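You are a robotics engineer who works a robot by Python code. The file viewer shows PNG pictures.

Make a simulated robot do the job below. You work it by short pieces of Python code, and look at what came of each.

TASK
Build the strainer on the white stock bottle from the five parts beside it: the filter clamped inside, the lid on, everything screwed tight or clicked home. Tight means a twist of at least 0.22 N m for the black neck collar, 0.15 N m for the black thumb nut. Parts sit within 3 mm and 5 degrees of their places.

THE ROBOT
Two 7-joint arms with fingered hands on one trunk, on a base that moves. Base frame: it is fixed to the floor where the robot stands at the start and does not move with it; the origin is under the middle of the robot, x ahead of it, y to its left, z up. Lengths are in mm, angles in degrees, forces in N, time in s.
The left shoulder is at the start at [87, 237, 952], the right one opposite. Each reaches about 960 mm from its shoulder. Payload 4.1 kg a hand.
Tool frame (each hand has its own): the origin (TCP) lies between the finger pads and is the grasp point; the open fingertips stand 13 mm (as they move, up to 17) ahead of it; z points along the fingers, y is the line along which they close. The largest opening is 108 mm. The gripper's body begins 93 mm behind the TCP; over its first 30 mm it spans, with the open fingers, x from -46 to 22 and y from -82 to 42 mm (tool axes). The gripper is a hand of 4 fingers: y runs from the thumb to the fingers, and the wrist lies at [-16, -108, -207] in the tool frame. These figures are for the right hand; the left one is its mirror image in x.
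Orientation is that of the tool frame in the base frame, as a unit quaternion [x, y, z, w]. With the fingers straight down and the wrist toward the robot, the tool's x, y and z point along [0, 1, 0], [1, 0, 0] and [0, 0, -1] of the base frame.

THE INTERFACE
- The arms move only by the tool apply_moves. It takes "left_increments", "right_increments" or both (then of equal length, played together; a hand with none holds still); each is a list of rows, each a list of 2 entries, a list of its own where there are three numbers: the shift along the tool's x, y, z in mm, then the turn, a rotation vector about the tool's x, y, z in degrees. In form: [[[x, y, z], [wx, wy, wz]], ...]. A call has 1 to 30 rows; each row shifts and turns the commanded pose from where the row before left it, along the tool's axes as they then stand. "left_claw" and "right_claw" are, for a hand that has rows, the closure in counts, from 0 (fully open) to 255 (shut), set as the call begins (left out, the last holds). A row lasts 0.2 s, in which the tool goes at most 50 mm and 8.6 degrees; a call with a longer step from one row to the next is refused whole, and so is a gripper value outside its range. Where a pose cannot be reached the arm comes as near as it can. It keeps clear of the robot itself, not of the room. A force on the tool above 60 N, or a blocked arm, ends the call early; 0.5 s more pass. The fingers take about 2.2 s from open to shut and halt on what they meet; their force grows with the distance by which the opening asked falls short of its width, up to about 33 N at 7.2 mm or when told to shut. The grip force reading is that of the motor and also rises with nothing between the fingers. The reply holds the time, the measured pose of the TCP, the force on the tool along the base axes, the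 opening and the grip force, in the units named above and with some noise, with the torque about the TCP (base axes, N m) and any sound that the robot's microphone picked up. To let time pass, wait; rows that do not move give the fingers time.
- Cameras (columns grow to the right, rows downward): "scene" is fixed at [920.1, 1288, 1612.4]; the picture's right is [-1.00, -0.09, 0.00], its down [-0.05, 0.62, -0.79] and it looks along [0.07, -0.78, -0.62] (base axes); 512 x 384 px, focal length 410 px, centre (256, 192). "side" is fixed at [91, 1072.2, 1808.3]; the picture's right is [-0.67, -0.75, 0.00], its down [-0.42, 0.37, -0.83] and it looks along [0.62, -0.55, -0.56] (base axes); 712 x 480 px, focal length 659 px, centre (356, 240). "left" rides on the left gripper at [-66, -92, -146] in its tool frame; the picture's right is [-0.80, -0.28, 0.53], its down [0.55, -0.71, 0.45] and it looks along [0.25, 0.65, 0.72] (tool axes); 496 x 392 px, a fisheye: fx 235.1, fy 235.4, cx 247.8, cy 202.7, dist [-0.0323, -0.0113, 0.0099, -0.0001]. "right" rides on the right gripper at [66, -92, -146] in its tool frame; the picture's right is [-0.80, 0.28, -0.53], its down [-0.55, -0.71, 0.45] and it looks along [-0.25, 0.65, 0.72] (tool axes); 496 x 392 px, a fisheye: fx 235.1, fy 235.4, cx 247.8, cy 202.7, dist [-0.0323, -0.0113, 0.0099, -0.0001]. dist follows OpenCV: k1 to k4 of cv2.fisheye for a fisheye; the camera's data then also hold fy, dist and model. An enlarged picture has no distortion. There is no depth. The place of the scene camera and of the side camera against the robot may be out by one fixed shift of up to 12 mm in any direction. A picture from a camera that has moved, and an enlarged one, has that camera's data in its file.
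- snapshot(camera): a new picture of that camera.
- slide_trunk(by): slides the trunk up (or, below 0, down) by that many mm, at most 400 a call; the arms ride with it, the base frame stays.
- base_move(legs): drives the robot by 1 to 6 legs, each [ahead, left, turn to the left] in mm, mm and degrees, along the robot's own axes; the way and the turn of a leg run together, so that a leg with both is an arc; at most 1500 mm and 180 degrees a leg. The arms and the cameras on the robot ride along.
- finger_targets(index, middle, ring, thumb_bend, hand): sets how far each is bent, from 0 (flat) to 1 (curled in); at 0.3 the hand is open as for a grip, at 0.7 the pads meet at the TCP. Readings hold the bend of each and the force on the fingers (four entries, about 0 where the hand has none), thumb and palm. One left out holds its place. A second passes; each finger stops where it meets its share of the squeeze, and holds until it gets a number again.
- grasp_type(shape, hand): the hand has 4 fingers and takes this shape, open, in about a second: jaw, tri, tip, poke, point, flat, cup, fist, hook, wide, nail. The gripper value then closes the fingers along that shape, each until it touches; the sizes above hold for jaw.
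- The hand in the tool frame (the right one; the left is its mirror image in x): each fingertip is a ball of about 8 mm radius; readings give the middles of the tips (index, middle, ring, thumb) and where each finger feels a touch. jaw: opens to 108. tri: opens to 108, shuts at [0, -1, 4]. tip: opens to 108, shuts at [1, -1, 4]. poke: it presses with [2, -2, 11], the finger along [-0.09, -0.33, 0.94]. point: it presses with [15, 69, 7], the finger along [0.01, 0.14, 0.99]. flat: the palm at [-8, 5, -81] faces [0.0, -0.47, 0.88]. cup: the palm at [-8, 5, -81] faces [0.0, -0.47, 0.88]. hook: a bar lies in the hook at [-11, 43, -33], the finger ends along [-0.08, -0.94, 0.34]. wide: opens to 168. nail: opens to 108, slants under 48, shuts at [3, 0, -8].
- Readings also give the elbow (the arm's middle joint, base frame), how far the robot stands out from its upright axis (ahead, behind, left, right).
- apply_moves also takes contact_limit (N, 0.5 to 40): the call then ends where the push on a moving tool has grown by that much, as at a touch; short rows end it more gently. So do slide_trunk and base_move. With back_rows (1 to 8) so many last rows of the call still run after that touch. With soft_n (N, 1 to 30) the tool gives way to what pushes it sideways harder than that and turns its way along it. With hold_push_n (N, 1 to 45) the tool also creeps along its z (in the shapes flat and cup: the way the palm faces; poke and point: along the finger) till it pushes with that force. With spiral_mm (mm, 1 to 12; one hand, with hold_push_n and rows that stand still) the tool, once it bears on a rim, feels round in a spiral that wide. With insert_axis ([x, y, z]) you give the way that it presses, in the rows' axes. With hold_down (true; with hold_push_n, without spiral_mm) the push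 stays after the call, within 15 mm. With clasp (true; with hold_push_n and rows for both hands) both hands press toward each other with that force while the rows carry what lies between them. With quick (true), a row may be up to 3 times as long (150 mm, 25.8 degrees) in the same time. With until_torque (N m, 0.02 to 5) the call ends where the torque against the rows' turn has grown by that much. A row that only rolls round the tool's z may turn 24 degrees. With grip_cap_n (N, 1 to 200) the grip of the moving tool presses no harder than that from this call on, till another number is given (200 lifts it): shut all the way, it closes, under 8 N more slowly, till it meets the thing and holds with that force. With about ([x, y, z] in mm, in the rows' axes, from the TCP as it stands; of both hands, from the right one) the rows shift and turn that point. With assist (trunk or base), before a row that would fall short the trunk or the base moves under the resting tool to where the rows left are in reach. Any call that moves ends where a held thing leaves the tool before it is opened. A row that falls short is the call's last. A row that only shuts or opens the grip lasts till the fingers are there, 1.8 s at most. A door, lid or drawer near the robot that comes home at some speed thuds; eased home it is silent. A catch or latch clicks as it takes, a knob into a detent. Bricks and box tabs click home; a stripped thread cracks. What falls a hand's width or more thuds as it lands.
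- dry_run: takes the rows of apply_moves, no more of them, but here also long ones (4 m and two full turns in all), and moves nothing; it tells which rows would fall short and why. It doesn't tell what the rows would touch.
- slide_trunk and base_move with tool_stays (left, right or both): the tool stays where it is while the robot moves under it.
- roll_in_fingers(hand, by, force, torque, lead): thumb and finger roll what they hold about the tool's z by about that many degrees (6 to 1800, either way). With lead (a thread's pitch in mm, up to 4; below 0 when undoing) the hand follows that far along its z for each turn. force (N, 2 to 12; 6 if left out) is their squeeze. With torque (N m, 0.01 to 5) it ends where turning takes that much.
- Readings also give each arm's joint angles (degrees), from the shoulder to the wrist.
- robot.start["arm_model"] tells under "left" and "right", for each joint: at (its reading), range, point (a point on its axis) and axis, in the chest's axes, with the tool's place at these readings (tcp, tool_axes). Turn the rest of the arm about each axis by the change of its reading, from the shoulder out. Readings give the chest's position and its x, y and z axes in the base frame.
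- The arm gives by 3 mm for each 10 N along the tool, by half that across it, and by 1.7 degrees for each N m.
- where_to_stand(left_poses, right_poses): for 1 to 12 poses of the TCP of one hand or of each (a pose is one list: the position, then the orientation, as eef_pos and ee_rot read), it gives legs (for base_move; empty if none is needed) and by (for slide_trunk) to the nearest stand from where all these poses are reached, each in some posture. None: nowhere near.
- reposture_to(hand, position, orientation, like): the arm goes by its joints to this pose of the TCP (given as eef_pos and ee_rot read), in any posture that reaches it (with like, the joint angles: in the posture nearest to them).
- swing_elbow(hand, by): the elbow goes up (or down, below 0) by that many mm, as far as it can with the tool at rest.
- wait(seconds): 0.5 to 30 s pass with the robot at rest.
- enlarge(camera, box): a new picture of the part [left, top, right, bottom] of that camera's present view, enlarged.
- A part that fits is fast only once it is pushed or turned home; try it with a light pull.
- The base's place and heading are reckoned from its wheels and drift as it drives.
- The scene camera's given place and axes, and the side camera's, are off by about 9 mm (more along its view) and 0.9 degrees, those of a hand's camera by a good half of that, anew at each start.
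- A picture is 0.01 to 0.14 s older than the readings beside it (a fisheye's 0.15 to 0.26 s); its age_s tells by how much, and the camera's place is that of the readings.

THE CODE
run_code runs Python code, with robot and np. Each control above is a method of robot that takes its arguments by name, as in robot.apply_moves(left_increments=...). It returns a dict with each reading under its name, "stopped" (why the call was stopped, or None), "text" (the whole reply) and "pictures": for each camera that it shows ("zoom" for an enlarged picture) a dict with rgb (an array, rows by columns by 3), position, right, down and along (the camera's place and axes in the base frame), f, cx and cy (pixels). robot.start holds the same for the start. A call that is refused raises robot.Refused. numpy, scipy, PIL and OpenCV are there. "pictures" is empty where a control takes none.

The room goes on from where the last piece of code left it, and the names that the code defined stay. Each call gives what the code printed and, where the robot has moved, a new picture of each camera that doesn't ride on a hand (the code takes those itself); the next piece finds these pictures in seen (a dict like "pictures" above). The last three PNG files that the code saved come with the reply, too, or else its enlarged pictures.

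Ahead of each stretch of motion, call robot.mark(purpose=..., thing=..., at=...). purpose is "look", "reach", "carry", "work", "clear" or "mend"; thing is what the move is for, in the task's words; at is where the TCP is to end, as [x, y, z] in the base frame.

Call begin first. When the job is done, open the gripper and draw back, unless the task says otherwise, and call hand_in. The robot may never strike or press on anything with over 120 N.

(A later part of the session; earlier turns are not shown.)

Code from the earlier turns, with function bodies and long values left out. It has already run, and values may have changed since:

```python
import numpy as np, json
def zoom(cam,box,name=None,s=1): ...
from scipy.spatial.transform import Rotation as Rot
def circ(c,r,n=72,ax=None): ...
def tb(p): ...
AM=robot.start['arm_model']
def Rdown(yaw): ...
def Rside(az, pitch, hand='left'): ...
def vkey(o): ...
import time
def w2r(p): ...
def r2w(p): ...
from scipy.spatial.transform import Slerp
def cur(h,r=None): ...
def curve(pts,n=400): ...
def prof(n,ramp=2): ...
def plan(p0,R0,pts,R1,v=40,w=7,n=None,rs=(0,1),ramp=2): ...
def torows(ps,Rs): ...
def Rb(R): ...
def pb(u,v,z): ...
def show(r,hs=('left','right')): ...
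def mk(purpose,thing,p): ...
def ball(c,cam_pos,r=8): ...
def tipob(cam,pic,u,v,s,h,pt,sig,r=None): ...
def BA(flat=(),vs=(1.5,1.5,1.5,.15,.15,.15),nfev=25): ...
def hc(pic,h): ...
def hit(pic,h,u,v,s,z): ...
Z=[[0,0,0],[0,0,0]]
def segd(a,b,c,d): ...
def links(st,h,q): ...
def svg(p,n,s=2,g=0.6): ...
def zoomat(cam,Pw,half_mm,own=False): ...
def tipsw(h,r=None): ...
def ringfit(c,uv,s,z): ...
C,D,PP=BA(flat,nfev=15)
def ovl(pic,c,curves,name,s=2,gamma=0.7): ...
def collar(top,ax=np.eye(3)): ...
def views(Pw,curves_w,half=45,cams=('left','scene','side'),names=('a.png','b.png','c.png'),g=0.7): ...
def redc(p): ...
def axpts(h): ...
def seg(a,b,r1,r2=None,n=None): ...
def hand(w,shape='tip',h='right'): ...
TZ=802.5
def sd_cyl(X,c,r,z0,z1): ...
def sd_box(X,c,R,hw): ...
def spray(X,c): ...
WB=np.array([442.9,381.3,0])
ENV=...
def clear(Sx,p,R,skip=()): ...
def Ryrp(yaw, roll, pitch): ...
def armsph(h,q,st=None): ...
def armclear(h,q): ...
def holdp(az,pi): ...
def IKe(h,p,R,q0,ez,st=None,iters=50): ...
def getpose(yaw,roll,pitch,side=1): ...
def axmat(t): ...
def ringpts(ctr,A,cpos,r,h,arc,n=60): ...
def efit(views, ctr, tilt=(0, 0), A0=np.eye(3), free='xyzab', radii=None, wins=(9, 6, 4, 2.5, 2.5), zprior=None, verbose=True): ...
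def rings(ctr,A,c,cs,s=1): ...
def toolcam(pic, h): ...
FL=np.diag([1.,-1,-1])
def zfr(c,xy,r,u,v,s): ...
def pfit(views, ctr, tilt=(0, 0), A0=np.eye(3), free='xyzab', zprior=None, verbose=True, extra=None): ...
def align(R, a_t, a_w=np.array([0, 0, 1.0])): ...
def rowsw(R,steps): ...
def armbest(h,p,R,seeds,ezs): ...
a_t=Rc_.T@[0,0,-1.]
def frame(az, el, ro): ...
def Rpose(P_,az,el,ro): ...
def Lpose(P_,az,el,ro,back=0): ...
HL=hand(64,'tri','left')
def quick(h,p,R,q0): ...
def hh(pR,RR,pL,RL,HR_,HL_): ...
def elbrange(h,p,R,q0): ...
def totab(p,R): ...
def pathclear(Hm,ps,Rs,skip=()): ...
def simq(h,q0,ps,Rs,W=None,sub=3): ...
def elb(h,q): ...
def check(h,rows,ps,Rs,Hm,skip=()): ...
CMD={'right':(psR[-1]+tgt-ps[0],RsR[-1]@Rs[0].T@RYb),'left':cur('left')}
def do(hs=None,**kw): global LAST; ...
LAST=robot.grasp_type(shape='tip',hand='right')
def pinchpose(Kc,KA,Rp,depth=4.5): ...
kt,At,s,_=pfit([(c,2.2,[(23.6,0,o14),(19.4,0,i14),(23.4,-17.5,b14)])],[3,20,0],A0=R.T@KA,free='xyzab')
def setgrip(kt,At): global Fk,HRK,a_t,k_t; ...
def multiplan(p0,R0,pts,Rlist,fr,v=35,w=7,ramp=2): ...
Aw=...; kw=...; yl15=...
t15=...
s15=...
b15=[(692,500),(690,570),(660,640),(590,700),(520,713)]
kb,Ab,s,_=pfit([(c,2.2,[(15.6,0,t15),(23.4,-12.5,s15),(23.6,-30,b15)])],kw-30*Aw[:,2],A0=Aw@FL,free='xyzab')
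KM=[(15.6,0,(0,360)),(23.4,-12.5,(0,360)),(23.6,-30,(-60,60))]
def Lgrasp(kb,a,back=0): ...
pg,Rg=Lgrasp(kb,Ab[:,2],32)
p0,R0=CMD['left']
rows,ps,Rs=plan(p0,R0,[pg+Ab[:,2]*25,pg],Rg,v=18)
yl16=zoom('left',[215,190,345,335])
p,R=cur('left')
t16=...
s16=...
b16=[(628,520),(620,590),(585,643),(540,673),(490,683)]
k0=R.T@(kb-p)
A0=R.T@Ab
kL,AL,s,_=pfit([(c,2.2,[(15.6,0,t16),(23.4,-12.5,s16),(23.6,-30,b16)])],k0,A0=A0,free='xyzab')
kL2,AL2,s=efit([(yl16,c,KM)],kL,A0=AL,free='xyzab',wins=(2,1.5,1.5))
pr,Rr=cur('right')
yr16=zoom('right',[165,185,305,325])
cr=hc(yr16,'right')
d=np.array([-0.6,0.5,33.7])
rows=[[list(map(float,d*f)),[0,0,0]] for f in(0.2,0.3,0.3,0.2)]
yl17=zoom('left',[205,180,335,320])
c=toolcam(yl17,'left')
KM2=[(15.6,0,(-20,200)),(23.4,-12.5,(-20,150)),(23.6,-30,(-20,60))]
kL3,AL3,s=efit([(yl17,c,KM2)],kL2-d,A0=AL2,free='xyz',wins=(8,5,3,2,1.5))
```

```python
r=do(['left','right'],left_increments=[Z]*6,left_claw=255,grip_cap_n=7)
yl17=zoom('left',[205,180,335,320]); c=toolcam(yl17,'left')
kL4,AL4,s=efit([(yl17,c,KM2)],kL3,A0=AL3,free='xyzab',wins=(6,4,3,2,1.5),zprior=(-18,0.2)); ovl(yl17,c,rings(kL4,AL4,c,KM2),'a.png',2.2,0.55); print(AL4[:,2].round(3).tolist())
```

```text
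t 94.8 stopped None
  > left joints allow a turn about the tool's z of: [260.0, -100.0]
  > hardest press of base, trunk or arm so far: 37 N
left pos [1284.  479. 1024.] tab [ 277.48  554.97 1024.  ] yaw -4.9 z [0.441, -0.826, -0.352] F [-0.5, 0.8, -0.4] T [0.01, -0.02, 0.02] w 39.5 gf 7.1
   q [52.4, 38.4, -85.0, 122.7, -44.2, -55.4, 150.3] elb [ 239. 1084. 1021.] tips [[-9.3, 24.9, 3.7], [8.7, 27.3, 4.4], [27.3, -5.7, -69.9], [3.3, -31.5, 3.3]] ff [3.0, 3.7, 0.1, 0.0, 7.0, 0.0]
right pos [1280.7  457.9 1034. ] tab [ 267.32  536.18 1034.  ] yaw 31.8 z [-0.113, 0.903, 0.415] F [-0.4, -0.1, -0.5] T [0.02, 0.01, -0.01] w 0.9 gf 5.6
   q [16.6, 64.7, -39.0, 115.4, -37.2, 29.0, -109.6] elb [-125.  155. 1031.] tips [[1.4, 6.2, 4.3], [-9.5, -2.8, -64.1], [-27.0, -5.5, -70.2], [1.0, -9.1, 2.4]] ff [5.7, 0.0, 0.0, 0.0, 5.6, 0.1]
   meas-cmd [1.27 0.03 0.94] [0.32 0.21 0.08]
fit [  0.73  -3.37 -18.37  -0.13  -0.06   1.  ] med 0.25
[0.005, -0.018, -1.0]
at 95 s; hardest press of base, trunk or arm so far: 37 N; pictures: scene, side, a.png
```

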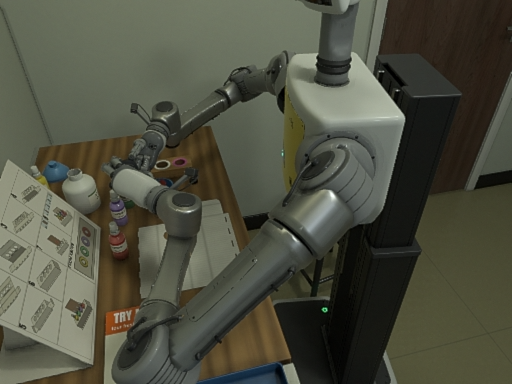

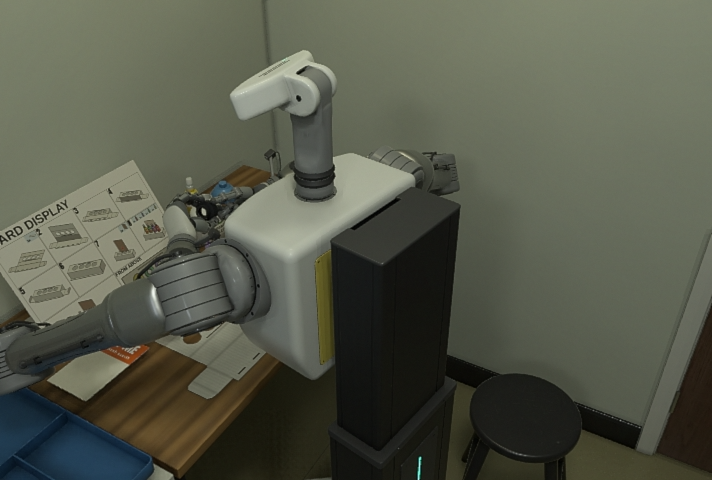

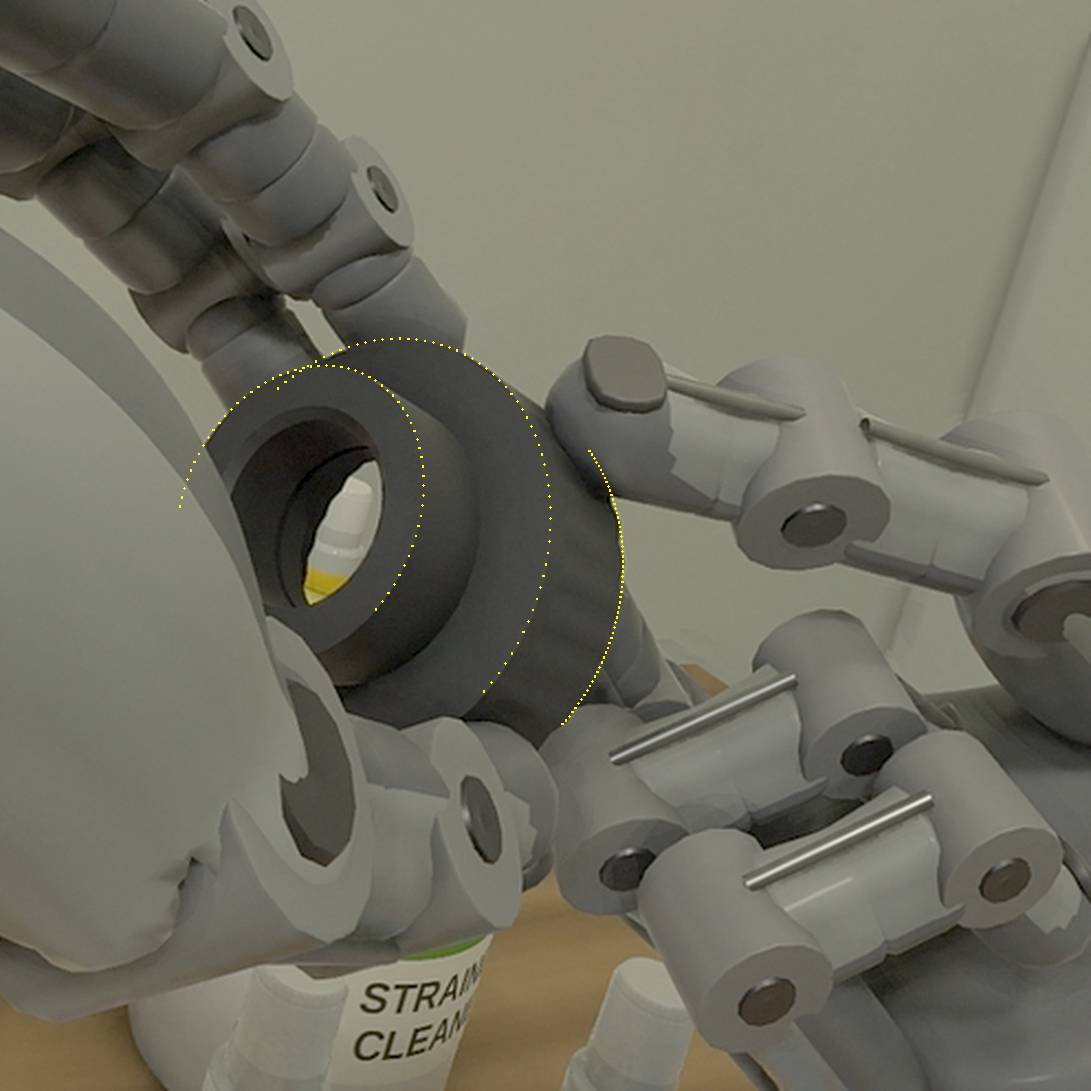

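```python
r=do(['left','right'],right_increments=[Z]*8,right_claw=226)
yl18=zoom('left',[205,180,335,320]); c=toolcam(yl18,'left')
kL5,AL5,s=efit([(yl18,c,KM2)],kL4,A0=AL4,free='xyzab',wins=(6,4,3,2,1.5),zprior=(-18,0.2)); ovl(yl18,c,rings(kL5,AL5,c,KM2),'a.png',2.2,0.55); print(AL5[:,2].round(3).tolist())
```

```text
t 98.4 stopped None
  > right joints allow a turn about the tool's z of: [360.0, -70.0]
  > hardest press of base, trunk or arm so far: 37 N
left pos [1284.   478.9 1023.9] tab [ 277.44  554.88 1023.9 ] yaw -4.9 z [0.441, -0.826, -0.352] F [1.0, 0.0, 1.2] T [0.03, 0.02, 0.02] w 40.0 gf 7.1
   q [52.4, 38.4, -85.0, 122.7, -44.2, -55.4, 150.3] elb [ 239. 1084. 1021.] tips [[-10.0, 24.8, 4.8], [9.6, 26.3, 4.2], [27.0, -5.2, -71.1], [3.3, -31.5, 3.3]] ff [3.1, 3.5, 0.0, 0.0, 6.9, 0.0]
right pos [1280.3  459.  1033.8] tab [ 267.31  537.36 1033.8 ] yaw 31.7 z [-0.11, 0.903, 0.416] F [-0.1, 0.0, 0.1] T [-0.03, 0.0, -0.03] w 14.2 gf 0.0
   q [16.8, 64.6, -39.2, 115.4, -37.3, 28.8, -109.4] elb [-126.  157. 1030.] tips [[1.3, 13.9, 3.9], [-9.1, -4.8, -51.1], [-26.1, -8.5, -60.0], [-0.2, -14.1, 2.4]] ff [0.0, 0.1, 0.1, 0.0, 0.0, 0.0]
   meas-cmd [-3.21  0.51 -1.62] [-0.31 -0.16 -0.38]
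fit [  0.73  -3.13 -18.52   0.73   0.1    1.  ] med 0.24
[0.01, -0.006, -1.0]
at 98 s; hardest press of base, trunk or arm so far: 37 N; pictures: scene, side, a.png
```

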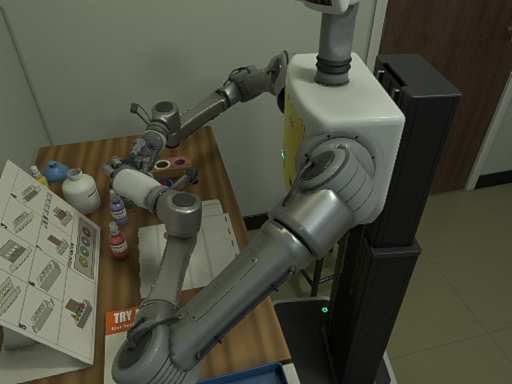

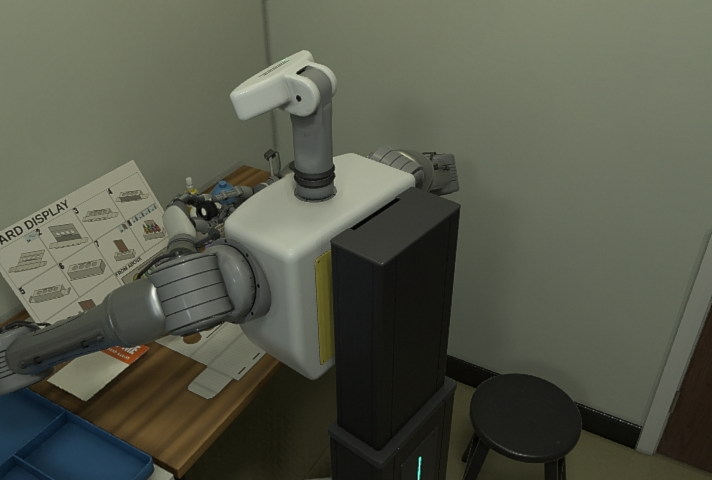

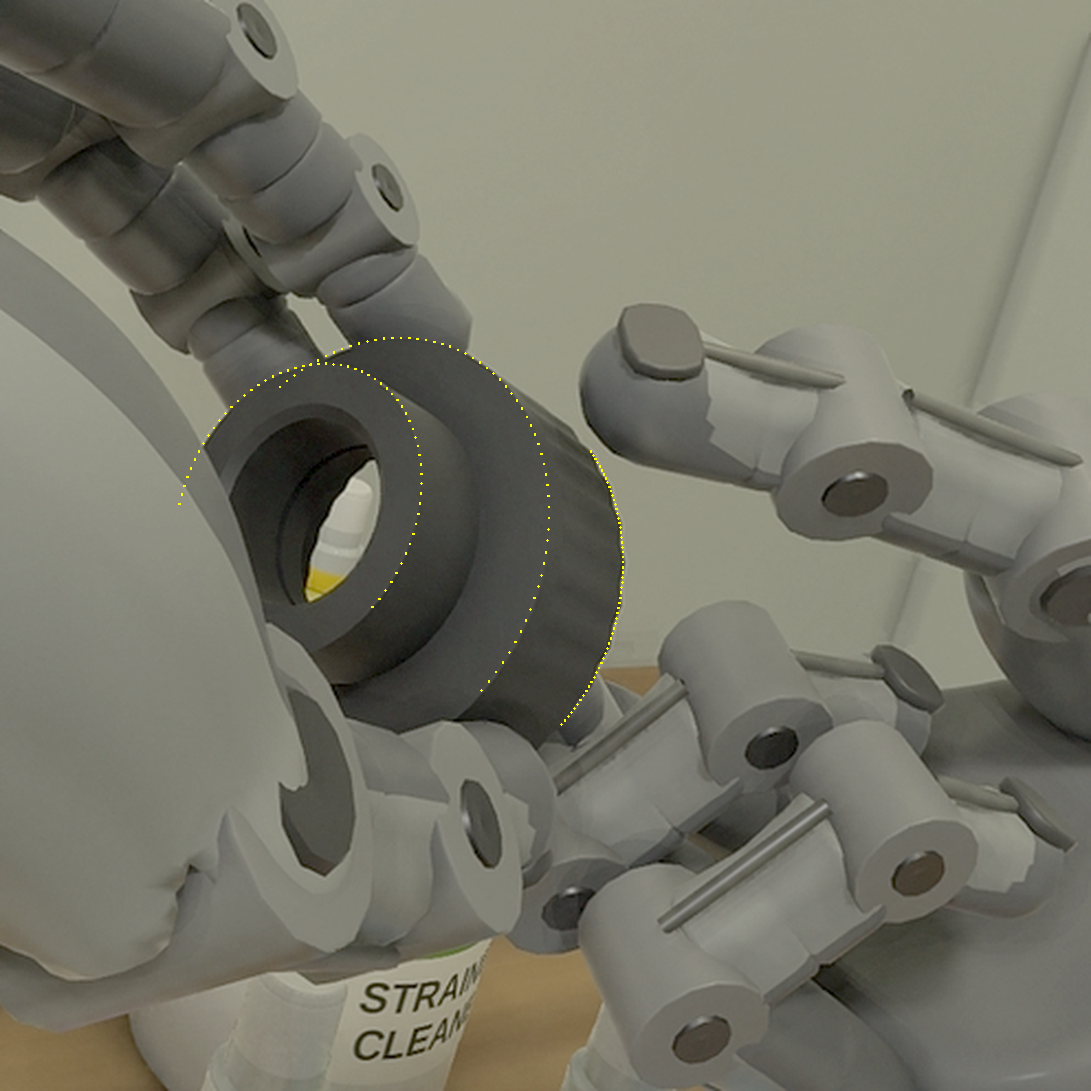

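```python
ENV['nut']=lambda X:sd_cyl(X,tb(PP['nut']),14,TZ,814)
p0,R0=CMD['right']; aw=R0@a_t; HJ=hand(108,'jaw')
for az,pi,zc in [(60,22,860),(70,22,860),(70,30,862),(80,25,860)]:
    Rh=Rside(az,pi,'right'); ph=WB+[0,0,zc]-Rh@[-8,-2,3]*[1,1,0]; pre=ph-Rh[:,2]*105+[0,0,15]
    rows,ps,Rs=multiplan(p0,R0,[p0-aw*50,p0-aw*120+[0,0,20],pb(pre[0]-40,pre[1]-10,1000),pb(*pre)],[R0,Rb(Rh)],[0,0.18,1],v=30,w=7.5)
    r2,ps2,Rs2=plan(ps[-1],Rs[-1],[pb(*(ph-Rh[:,2]*50)),pb(*ph)],Rb(Rh),v=20)
    print(az,pi,pre.round()); qs=check('right',rows+r2,np.vstack([ps,ps2[1:]]),np.vstack([Rs,Rs2[1:]]),HJ); print('   j6 min',np.abs(qs[:,5]).min().round(),'j7',qs[:,6].min().round(),qs[:,6].max().round(),clear(HJ,ph,Rh))
```

```text
60 22 [396. 296. 914.]
right 24 rows; hand {'table': 22, 'white': 7, 'yellow': 42, 'mint': 12, 'violet': 35, 'cup': 34, 'rack': 26} arm ('rack', -27) margin 1 q [  19.   47.  -29.   80.  -67.   15. -169.] elb [-82. 219. 946.] | every row is in reach
   j6 min 15.0 j7 -171.0 -110.0 {'wall': 121.5266261864773, 'table': 21.540425698466265, 'poster': 84.34582399723799, 'white': 6.542084270900375, 'yellow': 42.14257480179157, 'mint': 36.57702368055833, 'violet': 63.646993543082345, 'berry': 193.76549730774627, 'lid': 80.08308571223122, 'cup': 96.88060003743777, 'rack': 26.056484128996054, 'tray': 592.7944541271654, 'nut': 134.1288300232865}
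70 22 [412. 289. 914.]
right 24 rows; hand {'table': 22, 'white': 7, 'yellow': 39, 'mint': 12, 'violet': 34, 'cup': 34, 'rack': 32} arm ('rack', -24) margin 1 q [  19.   28.    1.   71.  -88.   48. -171.] elb [-52. 303. 884.] | right hand would fall short: row 16, 19 (row 16: joint 7 at its end (1 is at the shoulder); short by 5.0 mm and 2.0 degrees; another posture of the arm reaches the last pose; with assist the robot looks for a place from which the rows are in reach)
   j6 min 30.0 j7 -171.0 -110.0 {'wall': 116.41469951857738, 'table': 21.540425698466265, 'poster': 94.48925318893244, 'white': 6.542084270900382, 'yellow': 39.723881550617136, 'mint': 38.283892778252664, 'violet': 68.69216161296524, 'berry': 200.40359943341807, 'lid': 75.05766164236888, 'cup': 119.81746034659008, 'rack': 31.889536046567656, 'tray': 602.1070438421642, 'nut': 165.21390439524967}
70 30 [414. 296. 930.]
right 24 rows; hand {'table': 25, 'white': 7, 'yellow': 39, 'mint': 12, 'violet': 35, 'cup': 34, 'rack': 54} arm ('rack', 18) margin 1 q [  23.   47.  -25.   75.  -75.   31. -170.] elb [-57. 219. 956.] | every row is in reach
   j6 min 30.0 j7 -171.0 -110.0 {'wall': 115.39277540398348, 'table': 24.75128869403568, 'poster': 94.02906538098782, 'white': 6.574953183502345, 'yellow': 39.56208490206647, 'mint': 38.183237223625326, 'violet': 68.22334839110816, 'berry': 199.8491806378939, 'lid': 80.76557096578527, 'cup': 119.87189247920193, 'rack': 53.71343260398275, 'tray': 601.4226870319902, 'nut': 178.62117250795637}
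80 25 [428. 288. 919.]
right 24 rows; hand {'table': 22, 'white': 7, 'yellow': 32, 'mint': 12, 'violet': 34, 'lid': 56, 'cup': 34, 'rack': 47} arm ('rack', -19) margin 1 q [  24.   26.    6.   63.  -90.   62. -171.] elb [-14. 310. 896.] | right hand would fall short: row 14, 15, 16 (row 14: joint 7 at its end (1 is at the shoulder); short by 8.0 mm and 2.0 degrees; another posture of the arm reaches the last pose; with assist the robot looks for a place from which the rows are in reach)
   j6 min 30.0 j7 -171.0 -110.0 {'wall': 111.96676108782998, 'table': 21.932908916011, 'poster': 104.52395212926953, 'white': 6.55355795475937, 'yellow': 36.26826933270057, 'mint': 43.20760074142535, 'violet': 75.70254933550326, 'berry': 208.31317330287274, 'lid': 71.09046169993525, 'cup': 123.5409744755087, 'rack': 46.7186701178718, 'tray': 611.8224857526731, 'nut': 202.64066893231734}
at 98 s; hardest press of base, trunk or arm so far: 37 N; pictures: scene, side
```

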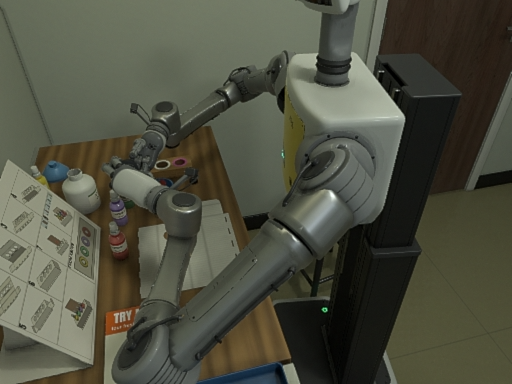

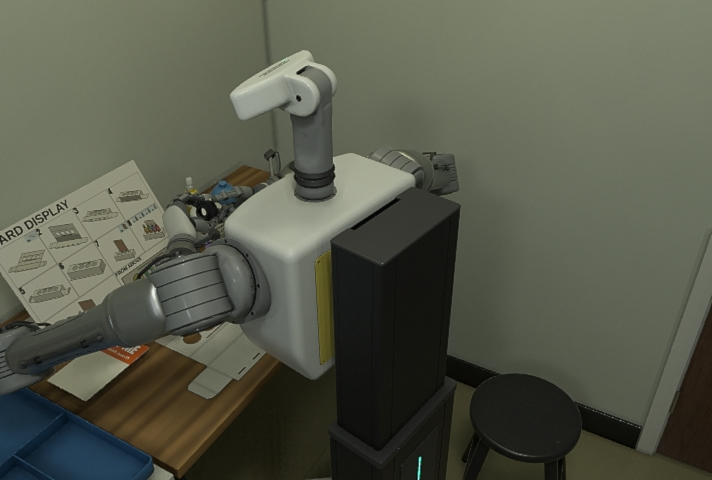

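```python
HLK=np.vstack([hand(48,'tri','left'),[0,-3,2,25]])
p0,R0=CMD['left']
for y0 in(-10,-25):
    R1=Rb(Rdown(y0)); tgt=pb(WB[0],WB[1],924+12+10)
    rows,ps,Rs=multiplan(p0,R0,[pb(340,500,1040),pb(430,400,1020),tgt],[R1,R1],[0,0.9,1],v=25,w=7)
    qs=check('left',rows,ps,Rs,HLK)
    psT=[tgt-[0,0,20]]; RsT=[R1]
    for k in range(1,13): psT.append(tgt-[0,0,20]); RsT.append(Rb(Rdown(y0-10*k)))
    q2=simq('left',qs[-1],np.array([tgt]+psT),np.array([R1]+RsT))
    for k in range(0,13,2): print('  yaw',y0-10*k,q2[k].round().astype(int),elb('left',q2[k]),armclear('left',q2[k]),{a:round(b) for a,b in clear(HLK,*totab(psT[k],RsT[k]),skip=('white',)).items() if b<60})
    print(robot.dry_run(left_increments=rows+[[[0,0,20],[0,0,0]]]+[[[0,0,0],[0,0,20]]]*6)['text'][:600])
```

```text
left 14 rows; hand {'white': -5} arm ('tray', 95) margin 20 q [ 97.  -3. -93.  58.  63. -68.  91.] elb [ 239.  739. 1211.] | every row is in reach
  yaw -10 [ 96  -4 -94  57  62 -67  92] [ 237.  737. 1198.] ('mint', 126) {}
  yaw -30 [ 94   2 -94  64  62 -55  76] [ 259.  771. 1203.] ('mint', 130) {}
  yaw -50 [ 93   6 -93  65  69 -44  52] [ 269.  790. 1203.] ('poster', 119) {}
  yaw -70 [ 92   5 -87  59  87 -41  15] [ 269.  791. 1196.] ('poster', 84) {}
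  yaw -90 [ 90  -1 -74  42 103 -52 -27] [ 251.  760. 1179.] ('poster', 51) {'poster': 54}
  yaw -110 [ 60  21 -60 108  75 -63 -11] [ 267.  955. 1033.] ('tray', 134) {'poster': 33}
  yaw -130 [ 169  146 -146    3 -163 -114 -171] [ -49. 1319. 1110.] ('tray', 32) {'wall': 53, 'poster': 32}
left hand would fall short: row 20, 21 (row 20: the arm is stretched; short by 1.0 mm and 13.0 degrees; no clear posture reaches the last pose from here; it does with the base 200.0 mm ahead and 0.0 to the left; with assist the robot looks for a place from which the rows are in reach)
left fingertips at the last pose, as now bent (base frame): [[1481.0, 351.0, 922.0], [1498.0, 343.0, 922.0], [1526.0, 365.0, 997.0], [1513.0, 399.0, 923.0]]
left 14 rows; hand {'white': -5} arm ('tray', 95) margin 21 q [ 102.    2. -102.   65.   70.  -53.   83.] elb [ 249.  756. 1246.] | every row is in reach
  yaw -25 [ 100    1 -103   64   68  -52   84] [ 249.  754. 1233.] ('mint', 129) {}
  yaw -45 [  99    5 -102   66   72  -40   62] [ 262.  778. 1233.] ('poster', 128) {}
  yaw -65 [ 97   6 -96  61  88 -35  27] [ 267.  786. 1222.] ('poster', 93) {}
  yaw -85 [ 92   2 -81  48 104 -46 -17] [ 258.  771. 1192.] ('poster', 58) {'poster': 57}
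  yaw -105 [ 82   2 -57  52  94 -63 -39] [ 263.  793. 1142.] ('poster', 55) {'poster': 37}
  yaw -125 [ 63  15 -58  93  86 -74 -34] [ 267.  910. 1041.] ('poster', 112) {'poster': 30}
  yaw -145 [ -65  146  146    3 -163 -114  171] [ 141. 1165. 1416.] ('wall', 164) {'wall': 37, 'poster': 40}
left hand would fall short: row 19, 20, 21 (row 19: the arm is stretched; short by 1.0 mm and 8.0 degrees; no clear posture reaches the last pose from here; it does with the base 200.0 mm ahead and 0.0 to the left; with assist the robot looks for a place from which the rows are in reach)
left fingertips at the last pose, as now bent (base frame): [[1477.0, 357.0, 922.0], [1491.0, 344.0, 922.0], [1524.0, 359.0, 997.0], [1520.0, 395.0, 923.0]]
at 98 s; hardest press of base, trunk or arm so far: 37 N; pictures: scene, side
```

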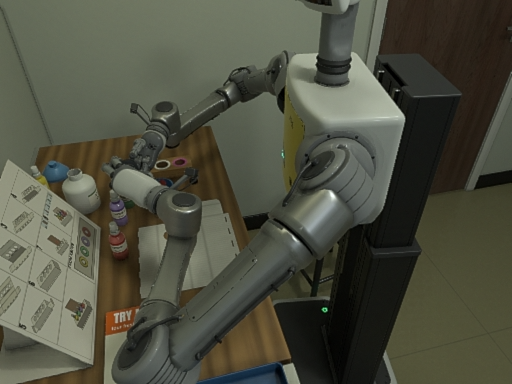

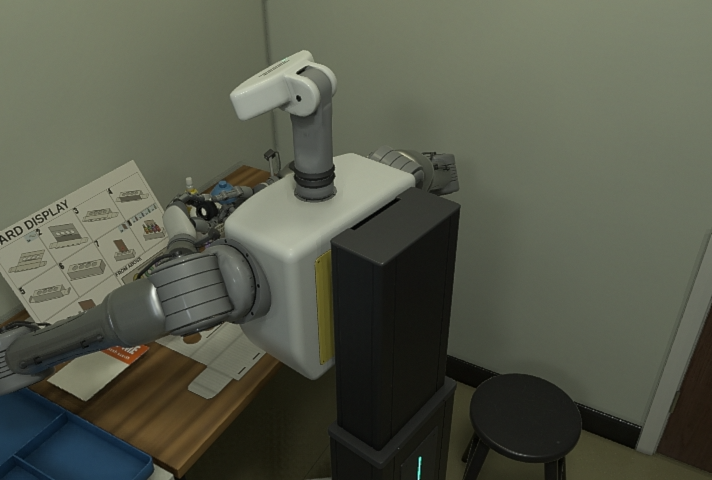

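```python
p0,R0=CMD['right']; rg=np.array(AM['right']['range']); out=[]
def holdpose(az,pi,ro,zc):
    Rh=Rside(az,pi,'right')@Rot.from_euler('z',ro,degrees=True).as_matrix(); return WB+[0,0,zc]-Rh@[-8,-2,3]*[1,1,0],Rh
print(holdpose(50,30,10,860)[1][:,1])
t0=time.time()
for az in(40,50,60):
  for pi in(30,38,46):
    for ro in(0,10):
        ph,Rh=holdpose(az,pi,ro,858); pre=ph-Rh[:,2]*105+[0,0,5]
        c_,s_=curve([p0,p0-aw*50,p0-aw*120+[0,0,20],pb(pre[0]-30,pre[1]-10,1020),pb(*pre)]); f=np.linspace(0,1,14)
        ps=np.array([[np.interp(x*s_[-1],s_,c_[:,j]) for j in range(3)] for x in f]+[pb(*ph)]); Rs=Slerp([0,.18,1],Rot.from_matrix([R0,R0,Rb(Rh)]))(np.r_[f,1]).as_matrix()
        qs=simq('right',LAST['right_joint angles'],ps,Rs,sub=2); cl=clear(HJ,ph,Rh)
        print(az,pi,ro,'j7min',qs[:,6].min().round(),qs[-1].round().astype(int),armclear('right',qs[-1]),{k:round(v) for k,v in cl.items() if v<35},'L',round(min(hh(ph,Rh,WB+[0,0,922],Rdown(y),HJ,hand(62,'tri','left')) for y in(-10,-50,-90))))
```

```text
[ 0.7  -0.7  -0.15]
40 30 0 j7min -119.0 [  27   57  -36  102 -163   36  -56] ('cup', 30) {'table': 21, 'white': 7, 'mint': 24} L 19
40 30 10 j7min -116.0 [  35   61  -46  103 -162   41  -42] ('cup', 37) {'table': 12, 'white': 4, 'mint': 20} L 12
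40 38 0 j7min -117.0 [  37   61  -47  103 -162   43  -54] ('cup', 41) {'table': 22, 'white': 6, 'mint': 19} L 7
40 38 10 j7min -115.0 [  43   63  -54  102 -156   47  -45] ('cup', 50) {'table': 14, 'white': 2, 'mint': 19} L 4
40 46 0 j7min -115.0 [  45   62  -55  102 -156   49  -57] ('mint', 51) {'table': 25, 'white': 4, 'mint': 20} L -6
40 46 10 j7min -115.0 [  50   63  -60  101 -150   53  -50] ('mint', 54) {'table': 17, 'white': 0, 'mint': 23} L -11
50 30 0 j7min -148.0 [  56   68  -96   92  -49  -26 -148] ('rack', 15) {'table': 21, 'white': 7, 'mint': 35} L 17
50 30 10 j7min -122.0 [  33   61  -44   95 -145   27  -65] ('cup', 64) {'table': 12, 'white': 4} L 15
50 38 0 j7min -124.0 [  34   61  -43   96 -145   29  -77] ('mint', 64) {'table': 22, 'white': 6} L 3
50 38 10 j7min -118.0 [  40   63  -50   96 -143   35  -65] ('mint', 63) {'table': 14, 'white': 2} L 6
50 46 0 j7min -119.0 [  41   63  -50   97 -144   37  -76] ('mint', 63) {'table': 25, 'white': 4} L -9
50 46 10 j7min -116.0 [  47   64  -56   97 -141   42  -66] ('mint', 64) {'table': 17, 'white': 0} L -8
60 30 0 j7min -159.0 [  28   58  -45   83  -79    9 -147] ('rack', 26) {'table': 21, 'white': 7} L 15
60 30 10 j7min -139.0 [  40   65  -58   85 -107   10 -101] ('rack', 81) {'table': 12, 'white': 4} L 18
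60 38 0 j7min -142.0 [  38   63  -52   86 -111   15 -111] ('mint', 82) {'table': 22, 'white': 6} L 1
60 38 10 j7min -128.0 [  41   64  -54   88 -119   23  -93] ('mint', 79) {'table': 14, 'white': 2} L 4
60 46 0 j7min -132.0 [  41   63  -51   89 -122   26 -104] ('mint', 78) {'table': 25, 'white': 4} L -11
60 46 10 j7min -121.0 [  45   64  -55   90 -125   32  -89] ('mint', 77) {'table': 17, 'white': 0} L -8
at 98 s; hardest press of base, trunk or arm so far: 37 N; pictures: none, as the robot has not moved
```

```python
ph,Rh=holdpose(47,29,4,857); pre=ph-Rh[:,2]*105+[0,0,5]; print(ph,pre,clear(HJ,ph,Rh),[round(hh(ph,Rh,WB+[0,0,922],Rdown(y),HJ,hand(60,'tri','left'))) for y in(-10,-30,-50,-70,-90)])
Rmid=Rb(holdpose(47,40,25,857)[1])
for Rl_,fr in(([R0,Rb(Rh)],[0,0.16,1]),([R0,Rmid,Rb(Rh)],[0,0.16,0.75,1])):
    rows,ps,Rs=multiplan(p0,R0,[p0-aw*55,p0-aw*120+[0,0,25],pb(pre[0]-30,pre[1]-10,1010),pb(*pre)],Rl_,fr,v=25,w=6)
    r2,ps2,Rs2=plan(ps[-1],Rs[-1],[pb(*(ph-Rh[:,2]*50)),pb(*ph)],Rb(Rh),v=25)
    qs=check('right',rows+r2,np.vstack([ps,ps2[1:]]),np.vstack([Rs,Rs2[1:]]),hand(14,'tip')); print(qs[1::2].round().astype(int)); print(pathclear(HJ,ps2,Rs2))
```

```text
[445.57 380.42 857.  ] [382.94 313.26 912.91] {'wall': 128.31254341933112, 'table': 15.84842057776143, 'poster': 70.10032087335618, 'white': 5.944798076160545, 'yellow': 46.60588524531532, 'mint': 34.33712451015533, 'violet': 57.98239828031976, 'berry': 187.63707641469125, 'lid': 85.71407526530989, 'cup': 59.793468256355595, 'rack': 42.935875835788686, 'tray': 580.6077643885014, 'nut': 127.44978465193194} [22, 28, 28, 24, 22]
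right 27 rows; hand {'table': 39, 'white': -41, 'mint': 28, 'violet': 55, 'cup': 34, 'rack': 43} arm ('cup', 49) margin 15 q [  25.   56.  -32.   96. -149.   28.  -74.] elb [ -66.  182. 1002.] | every row is in reach
[[  16   64  -38  113  -36   32 -111]
 [  14   65  -35  109  -33   37 -115]
 [  14   70  -33  107  -37   36 -118]
 [  14   74  -32  106  -41   33 -120]
 [  15   78  -31  104  -45   30 -122]
 [  16   80  -32  103  -51   26 -124]
 [  19   81  -36  101  -59   20 -124]
 [  26   83  -47  100  -73   10 -116]
 [  24   78  -38  102 -126   16  -75]
 [  19   73  -30  103 -138   22  -72]
 [  20   69  -30  102 -140   23  -73]
 [  23   62  -31   99 -145   26  -73]
 [  24   57  -32   96 -148   28  -74]]
{'table': 16, 'white': 6, 'yellow': 47, 'mint': 29, 'violet': 58, 'cup': 60, 'rack': 43}
right 32 rows; hand {'table': 39, 'white': -41, 'mint': 28, 'violet': 56, 'cup': 35, 'rack': 43} arm ('cup', 50) margin 1 q [  36.   63.  -49.   99. -163.   27.  -47.] elb [ -38.  161. 1064.] | long
[[  16   64  -38  114  -36   31 -111]
 [  14   65  -36  110  -34   36 -114]
 [  15   69  -35  109  -36   35 -113]
 [  18   77  -38  110  -42   32 -110]
 [  24   84  -42  110  -50   28 -105]
 [  33   89  -49  110  -62   26  -95]
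 [  42   92  -55  110  -81   28  -80]
 [  48   91  -56  112 -101   35  -65]
 [  51   88  -56  114 -119   45  -54]
 [  46   87  -56  112 -130   36  -52]
 [  40   84  -53  110 -143   27  -48]
 [  33   80  -49  108 -154   22  -45]
 [  32   79  -48  107 -157   21  -45]
 [  34   73  -48  104 -159   24  -46]
 [  35   66  -49  101 -161   26  -47]
 [  36   63  -49   99 -163   27  -47]]
{'table': 16, 'white': 6, 'yellow': 47, 'mint': 29, 'violet': 58, 'cup': 60, 'rack': 43}
at 98 s; hardest press of base, trunk or arm so far: 37 N; pictures: scene, side
```

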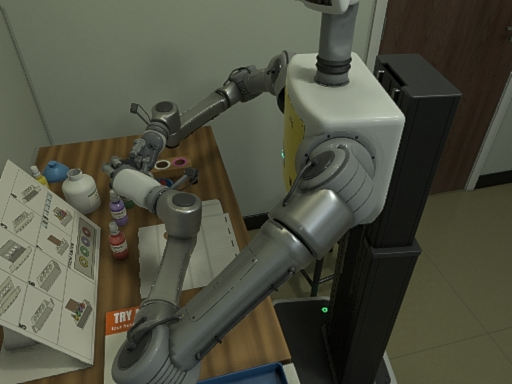

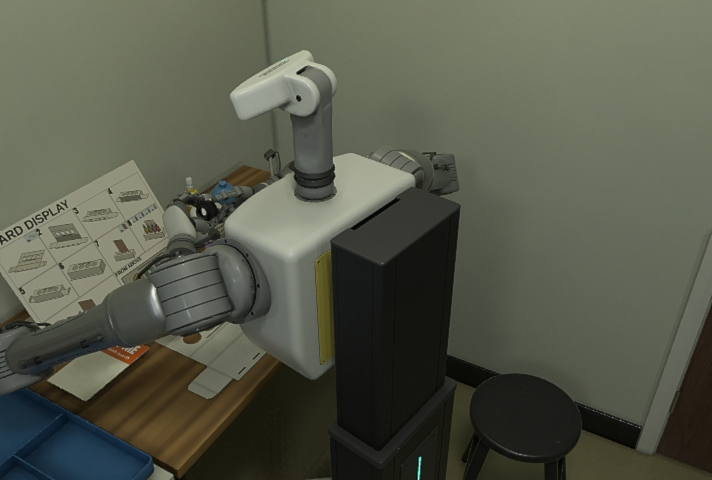

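```python
Rmid=Rb(holdpose(47,33,17,857)[1])
rows,ps,Rs=multiplan(p0,R0,[p0-aw*55,p0-aw*120+[0,0,25],pb(pre[0]-30,pre[1]-10,1010),pb(*pre)],[R0,Rmid,Rb(Rh)],[0,0.16,0.78,1],v=25,w=6.5)
qs=check('right',rows,ps,Rs,hand(14,'tip')); print(np.abs(qs[:,5]).min(),np.abs(np.diff(qs,axis=0)).max())
mk('reach','white stock bottle',pb(*ph))
r=do(['left','right'],right_increments=rows)
LAST=robot.grasp_type(shape='jaw',hand='right')
hr19=robot.snapshot(camera='right')['pictures']['right']; ovl(hr19,hc(hr19,'right'),[circ(pb(*WB[:2],z),r_) for z,r_ in((924,18.8),(TZ,44),(878,44))],'a.png',2.2,0.7)
yl19=zoom('left',[205,180,335,320]); c=toolcam(yl19,'left')
kL5,AL5,s=efit([(yl19,c,KM2)],kL4,A0=AL4,free='xyzab',wins=(6,4,3,2,1.5),zprior=(-18,0.2)); ovl(yl19,c,rings(kL5,AL5,c,KM2),'b.png',2,0.55); print(AL5[:,2].round(3).tolist())
```

```text
right 22 rows; hand {'white': 40, 'mint': 30, 'violet': 55, 'cup': 34} arm ('rack', 52) margin 11 q [  30.   79.  -45.  107. -153.   21.  -49.] elb [-109.  124. 1135.] | every row is in reach
18.800746976242362 16.611287491311487
t 103.3 stopped None
  > right joints allow a turn about the tool's z of: [360.0, -150.0]
  > hardest press of base, trunk or arm so far: 37 N
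left pos [1283.9  478.9 1023.8] tab [ 277.35  554.91 1023.8 ] yaw -4.9 z [0.441, -0.826, -0.352] F [0.2, 0.3, -0.2] T [-0.03, -0.03, -0.03] w 39.1 gf 6.9
   q [52.1, 38.4, -85.0, 122.4, -44.7, -55.2, 150.6] elb [ 242. 1085. 1019.] tips [[-10.0, 23.4, 5.2], [9.6, 26.3, 4.2], [27.0, -5.2, -71.1], [3.3, -31.5, 3.3]] ff [2.5, 3.8, 0.0, 0.0, 6.4, 0.0]
right pos [1462.5  284.9  911.6] tab [380.88 312.39 911.6 ] yaw -45.1 z [0.353, 0.798, -0.488] F [0.5, -0.6, 0.3] T [-0.03, -0.02, 0.01] w 14.2 gf 0.2
   q [28.0, 77.9, -42.4, 106.0, -152.4, 20.5, -51.3] elb [-113.  126. 1129.] tips [[1.3, 13.9, 3.9], [-9.1, -4.8, -51.1], [-26.1, -8.5, -60.0], [-0.2, -14.1, 2.4]] ff [0.0, 0.0, 0.1, 0.1, 0.0, 0.0]
   meas-cmd [-1.65 -1.5  -1.31] [-0.37 -0.26 -0.15]
fit [  0.35  -2.85 -18.58   1.16  -0.91   1.  ] med 0.27
[-0.005, 0.006, -1.0]
at 104 s; hardest press of base, trunk or arm so far: 37 N; pictures: scene, side, a.png, b.png
```

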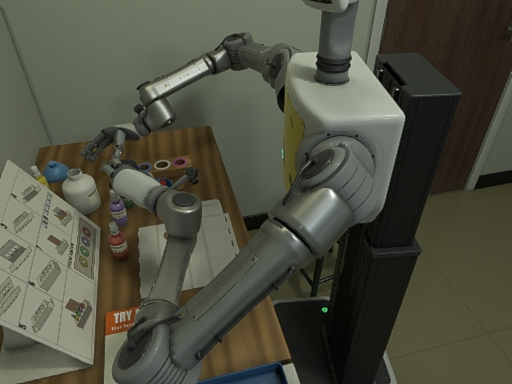

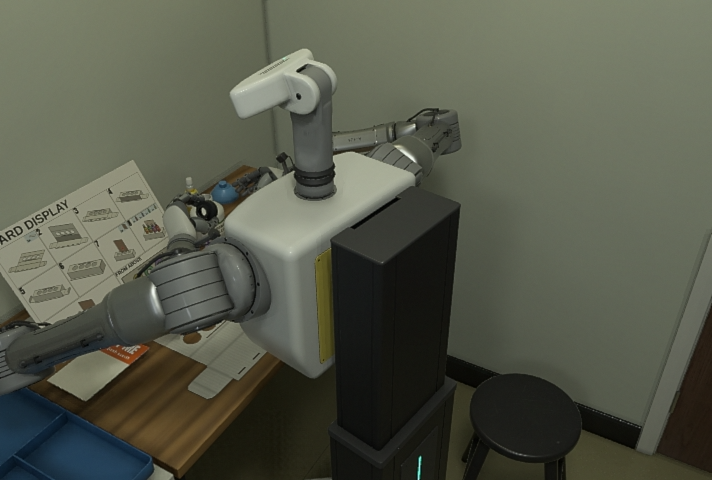

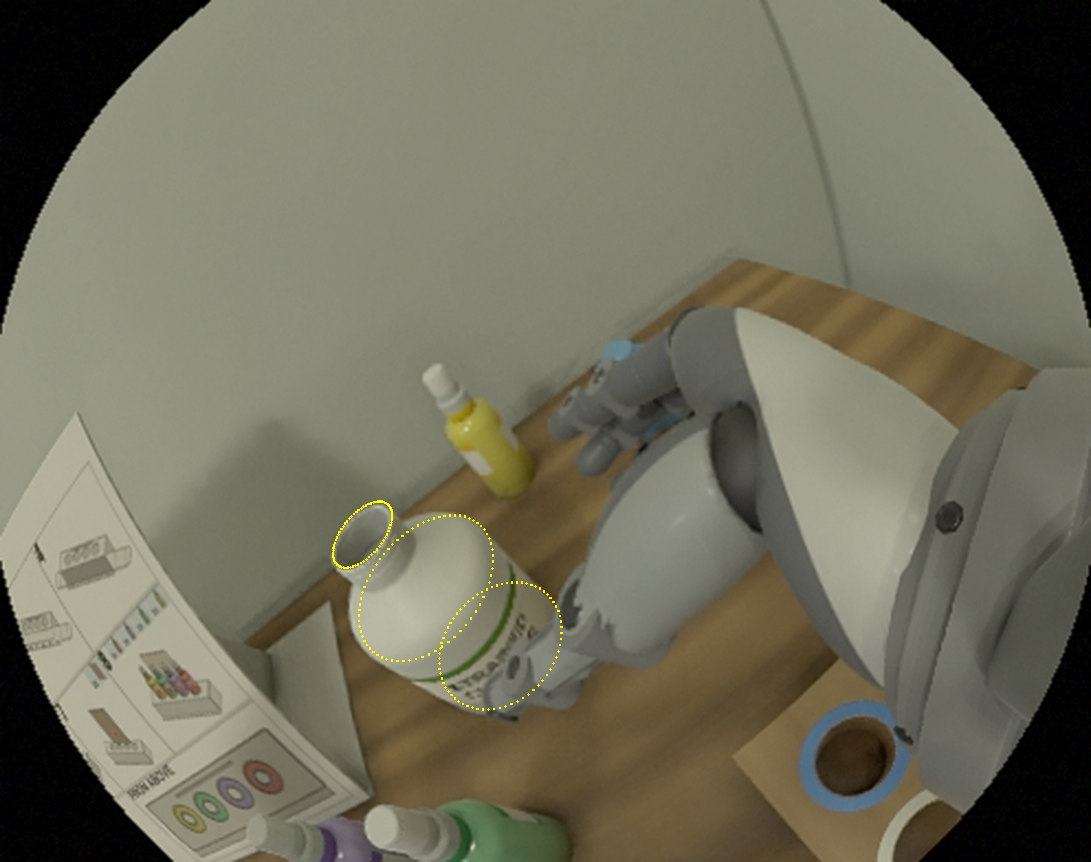

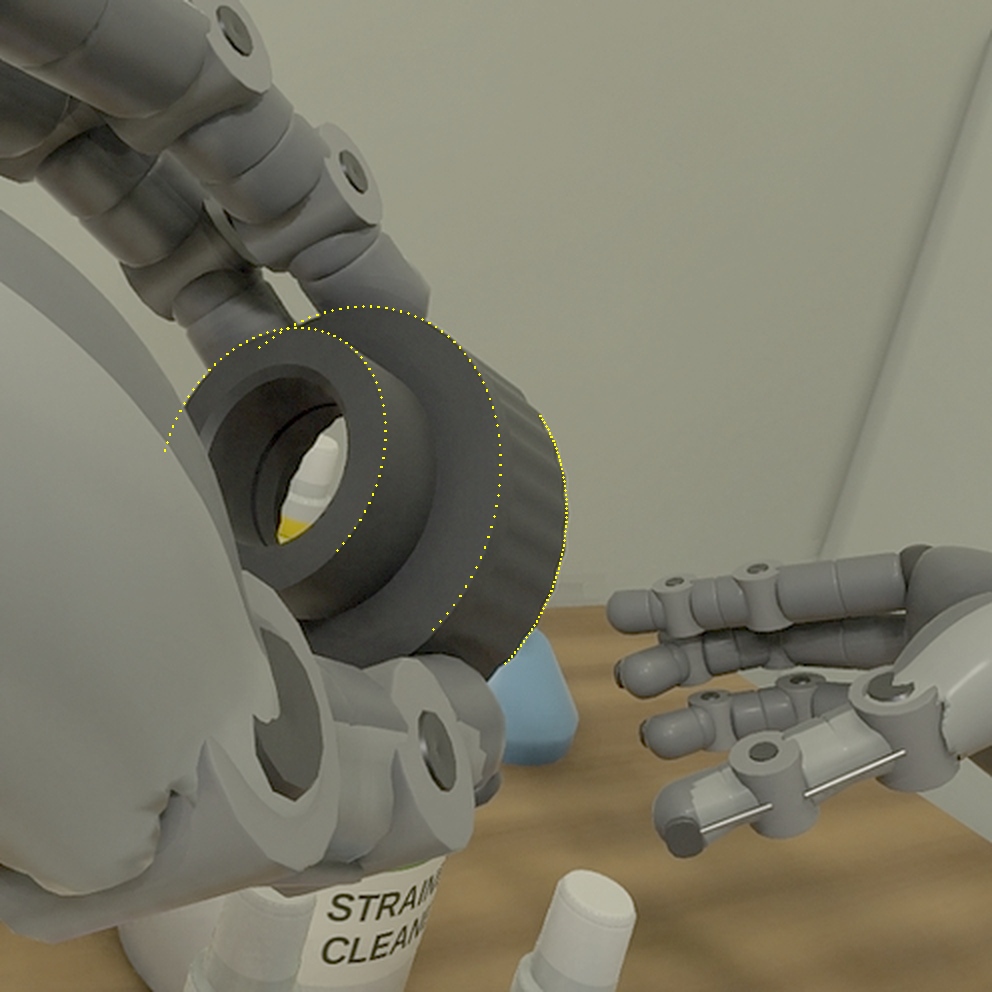

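```python
y0=-5; RL0=Rb(Rdown(y0)); KT=np.array([0.4,-2.9,-18.5])
tgtL=pb(WB[0],WB[1],924+30+30)-RL0@KT
p0,R0=CMD['left']; rowsL,psL,RsL=multiplan(p0,R0,[pb(330,510,1040),pb(420,405,1030),tgtL],[RL0,RL0],[0,0.92,1],v=22,w=6)
p0,R0=CMD['right']; rowsR,psR,RsR=plan(p0,R0,[pb(*(ph-Rh[:,2]*50)),pb(*ph)+[1,1,0.5]],Rb(Rh),n=len(rowsL))
check('left',rowsL,psL,RsL,HLK); check('right',rowsR,psR,RsR,HJ)
print('between hands',min(hh(*totab(a,b),*totab(c_,d_),HJ,HLK) for a,b,c_,d_ in zip(psR,RsR,psL,RsL)))
t=robot.dry_run(left_increments=rowsL,right_increments=rowsR)['text']; print(t[:200])
if t.startswith('every'):
    mk('carry','black neck collar',tgtL-[0,0,36])
    r=do(left_increments=rowsL,right_increments=rowsR)
    hr20=robot.snapshot(camera='right')['pictures']['right']; ovl(hr20,hc(hr20,'right'),[circ(pb(*WB[:2],z),r_) for z,r_ in((924,18.8),(TZ,44),(878,44))],'a.png',2.2,0.7)
    hl20=robot.snapshot(camera='left')['pictures']['left']; ovl(hl20,hc(hl20,'left'),[circ(pb(*WB[:2],z),r_) for z,r_ in((924,18.8),(878,44))],'b.png',2.2,0.7)
```

```text
left 16 rows; hand {'white': 14} arm ('tray', 92) margin 19 q [ 98.  -4. -89.  55.  63. -73.  92.] elb [ 232.  729. 1214.] | every row is in reach
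right 16 rows; hand {'table': 16, 'white': 5, 'yellow': 46, 'mint': 29, 'violet': 58, 'cup': 60, 'rack': 44} arm ('cup', 49) margin 5 q [  33.   62.  -45.   98. -159.   26.  -54.] elb [ -45.  164. 1052.] | every row is in reach
between hands 55.00182308203668
every row is in reach
left fingertips at the last pose, as now bent (base frame): [[1527.0, 367.0, 961.0], [1526.0, 386.0, 961.0], [1490.0, 395.0, 1037.0], [1470.0, 365.0, 963.0]]
right fingertips at 
t 108.8 stopped None
  > left joints allow a turn about the tool's z of: [90.0, -20.0]
  > right joints allow a turn about the tool's z of: [360.0, -160.0]
  > hardest press of base, trunk or arm so far: 37 N
left pos [1501.1  370.4  965.4] tab [445.83 380.09 965.4 ] yaw -5.0 z [0.004, 0.005, -1.0] F [0.6, 0.5, -0.5] T [0.0, 0.0, -0.03] w 40.6 gf 6.9
   q [99.3, -3.2, -92.6, 57.1, 65.1, -71.6, 93.8] elb [ 234.  737. 1226.] tips [[-10.5, 24.0, 4.3], [8.8, 25.6, 3.7], [27.0, -5.2, -71.1], [2.6, -32.1, 1.9]] ff [2.5, 3.9, 0.1, 0.0, 6.0, 0.0]
right pos [1499.6  371.1  856.1] tab [444.65 381.25 856.1 ] yaw -45.2 z [0.354, 0.799, -0.486] F [-0.5, -0.9, 0.2] T [0.03, 0.02, 0.02] w 104.8 gf 0.1
   q [27.4, 57.8, -36.3, 96.7, -153.2, 27.5, -66.1] elb [ -56.  176. 1022.] tips [[9.4, 61.9, 3.8], [-9.5, 61.7, 3.2], [-28.6, 61.8, 1.7], [-7.0, -61.0, 1.9]] ff [0.0, 0.1, 0.0, 0.0, 0.0, 0.0]
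   meas-cmd [ 0.26 -0.51 -0.1 ] [ 0.27 -0.21  0.03]
   meas-cmd [-2.15 -0.53 -1.4 ] [-0.18 -0.26 -0.22]
at 109 s; hardest press of base, trunk or arm so far: 37 N; pictures: scene, side, a.png, b.png
```

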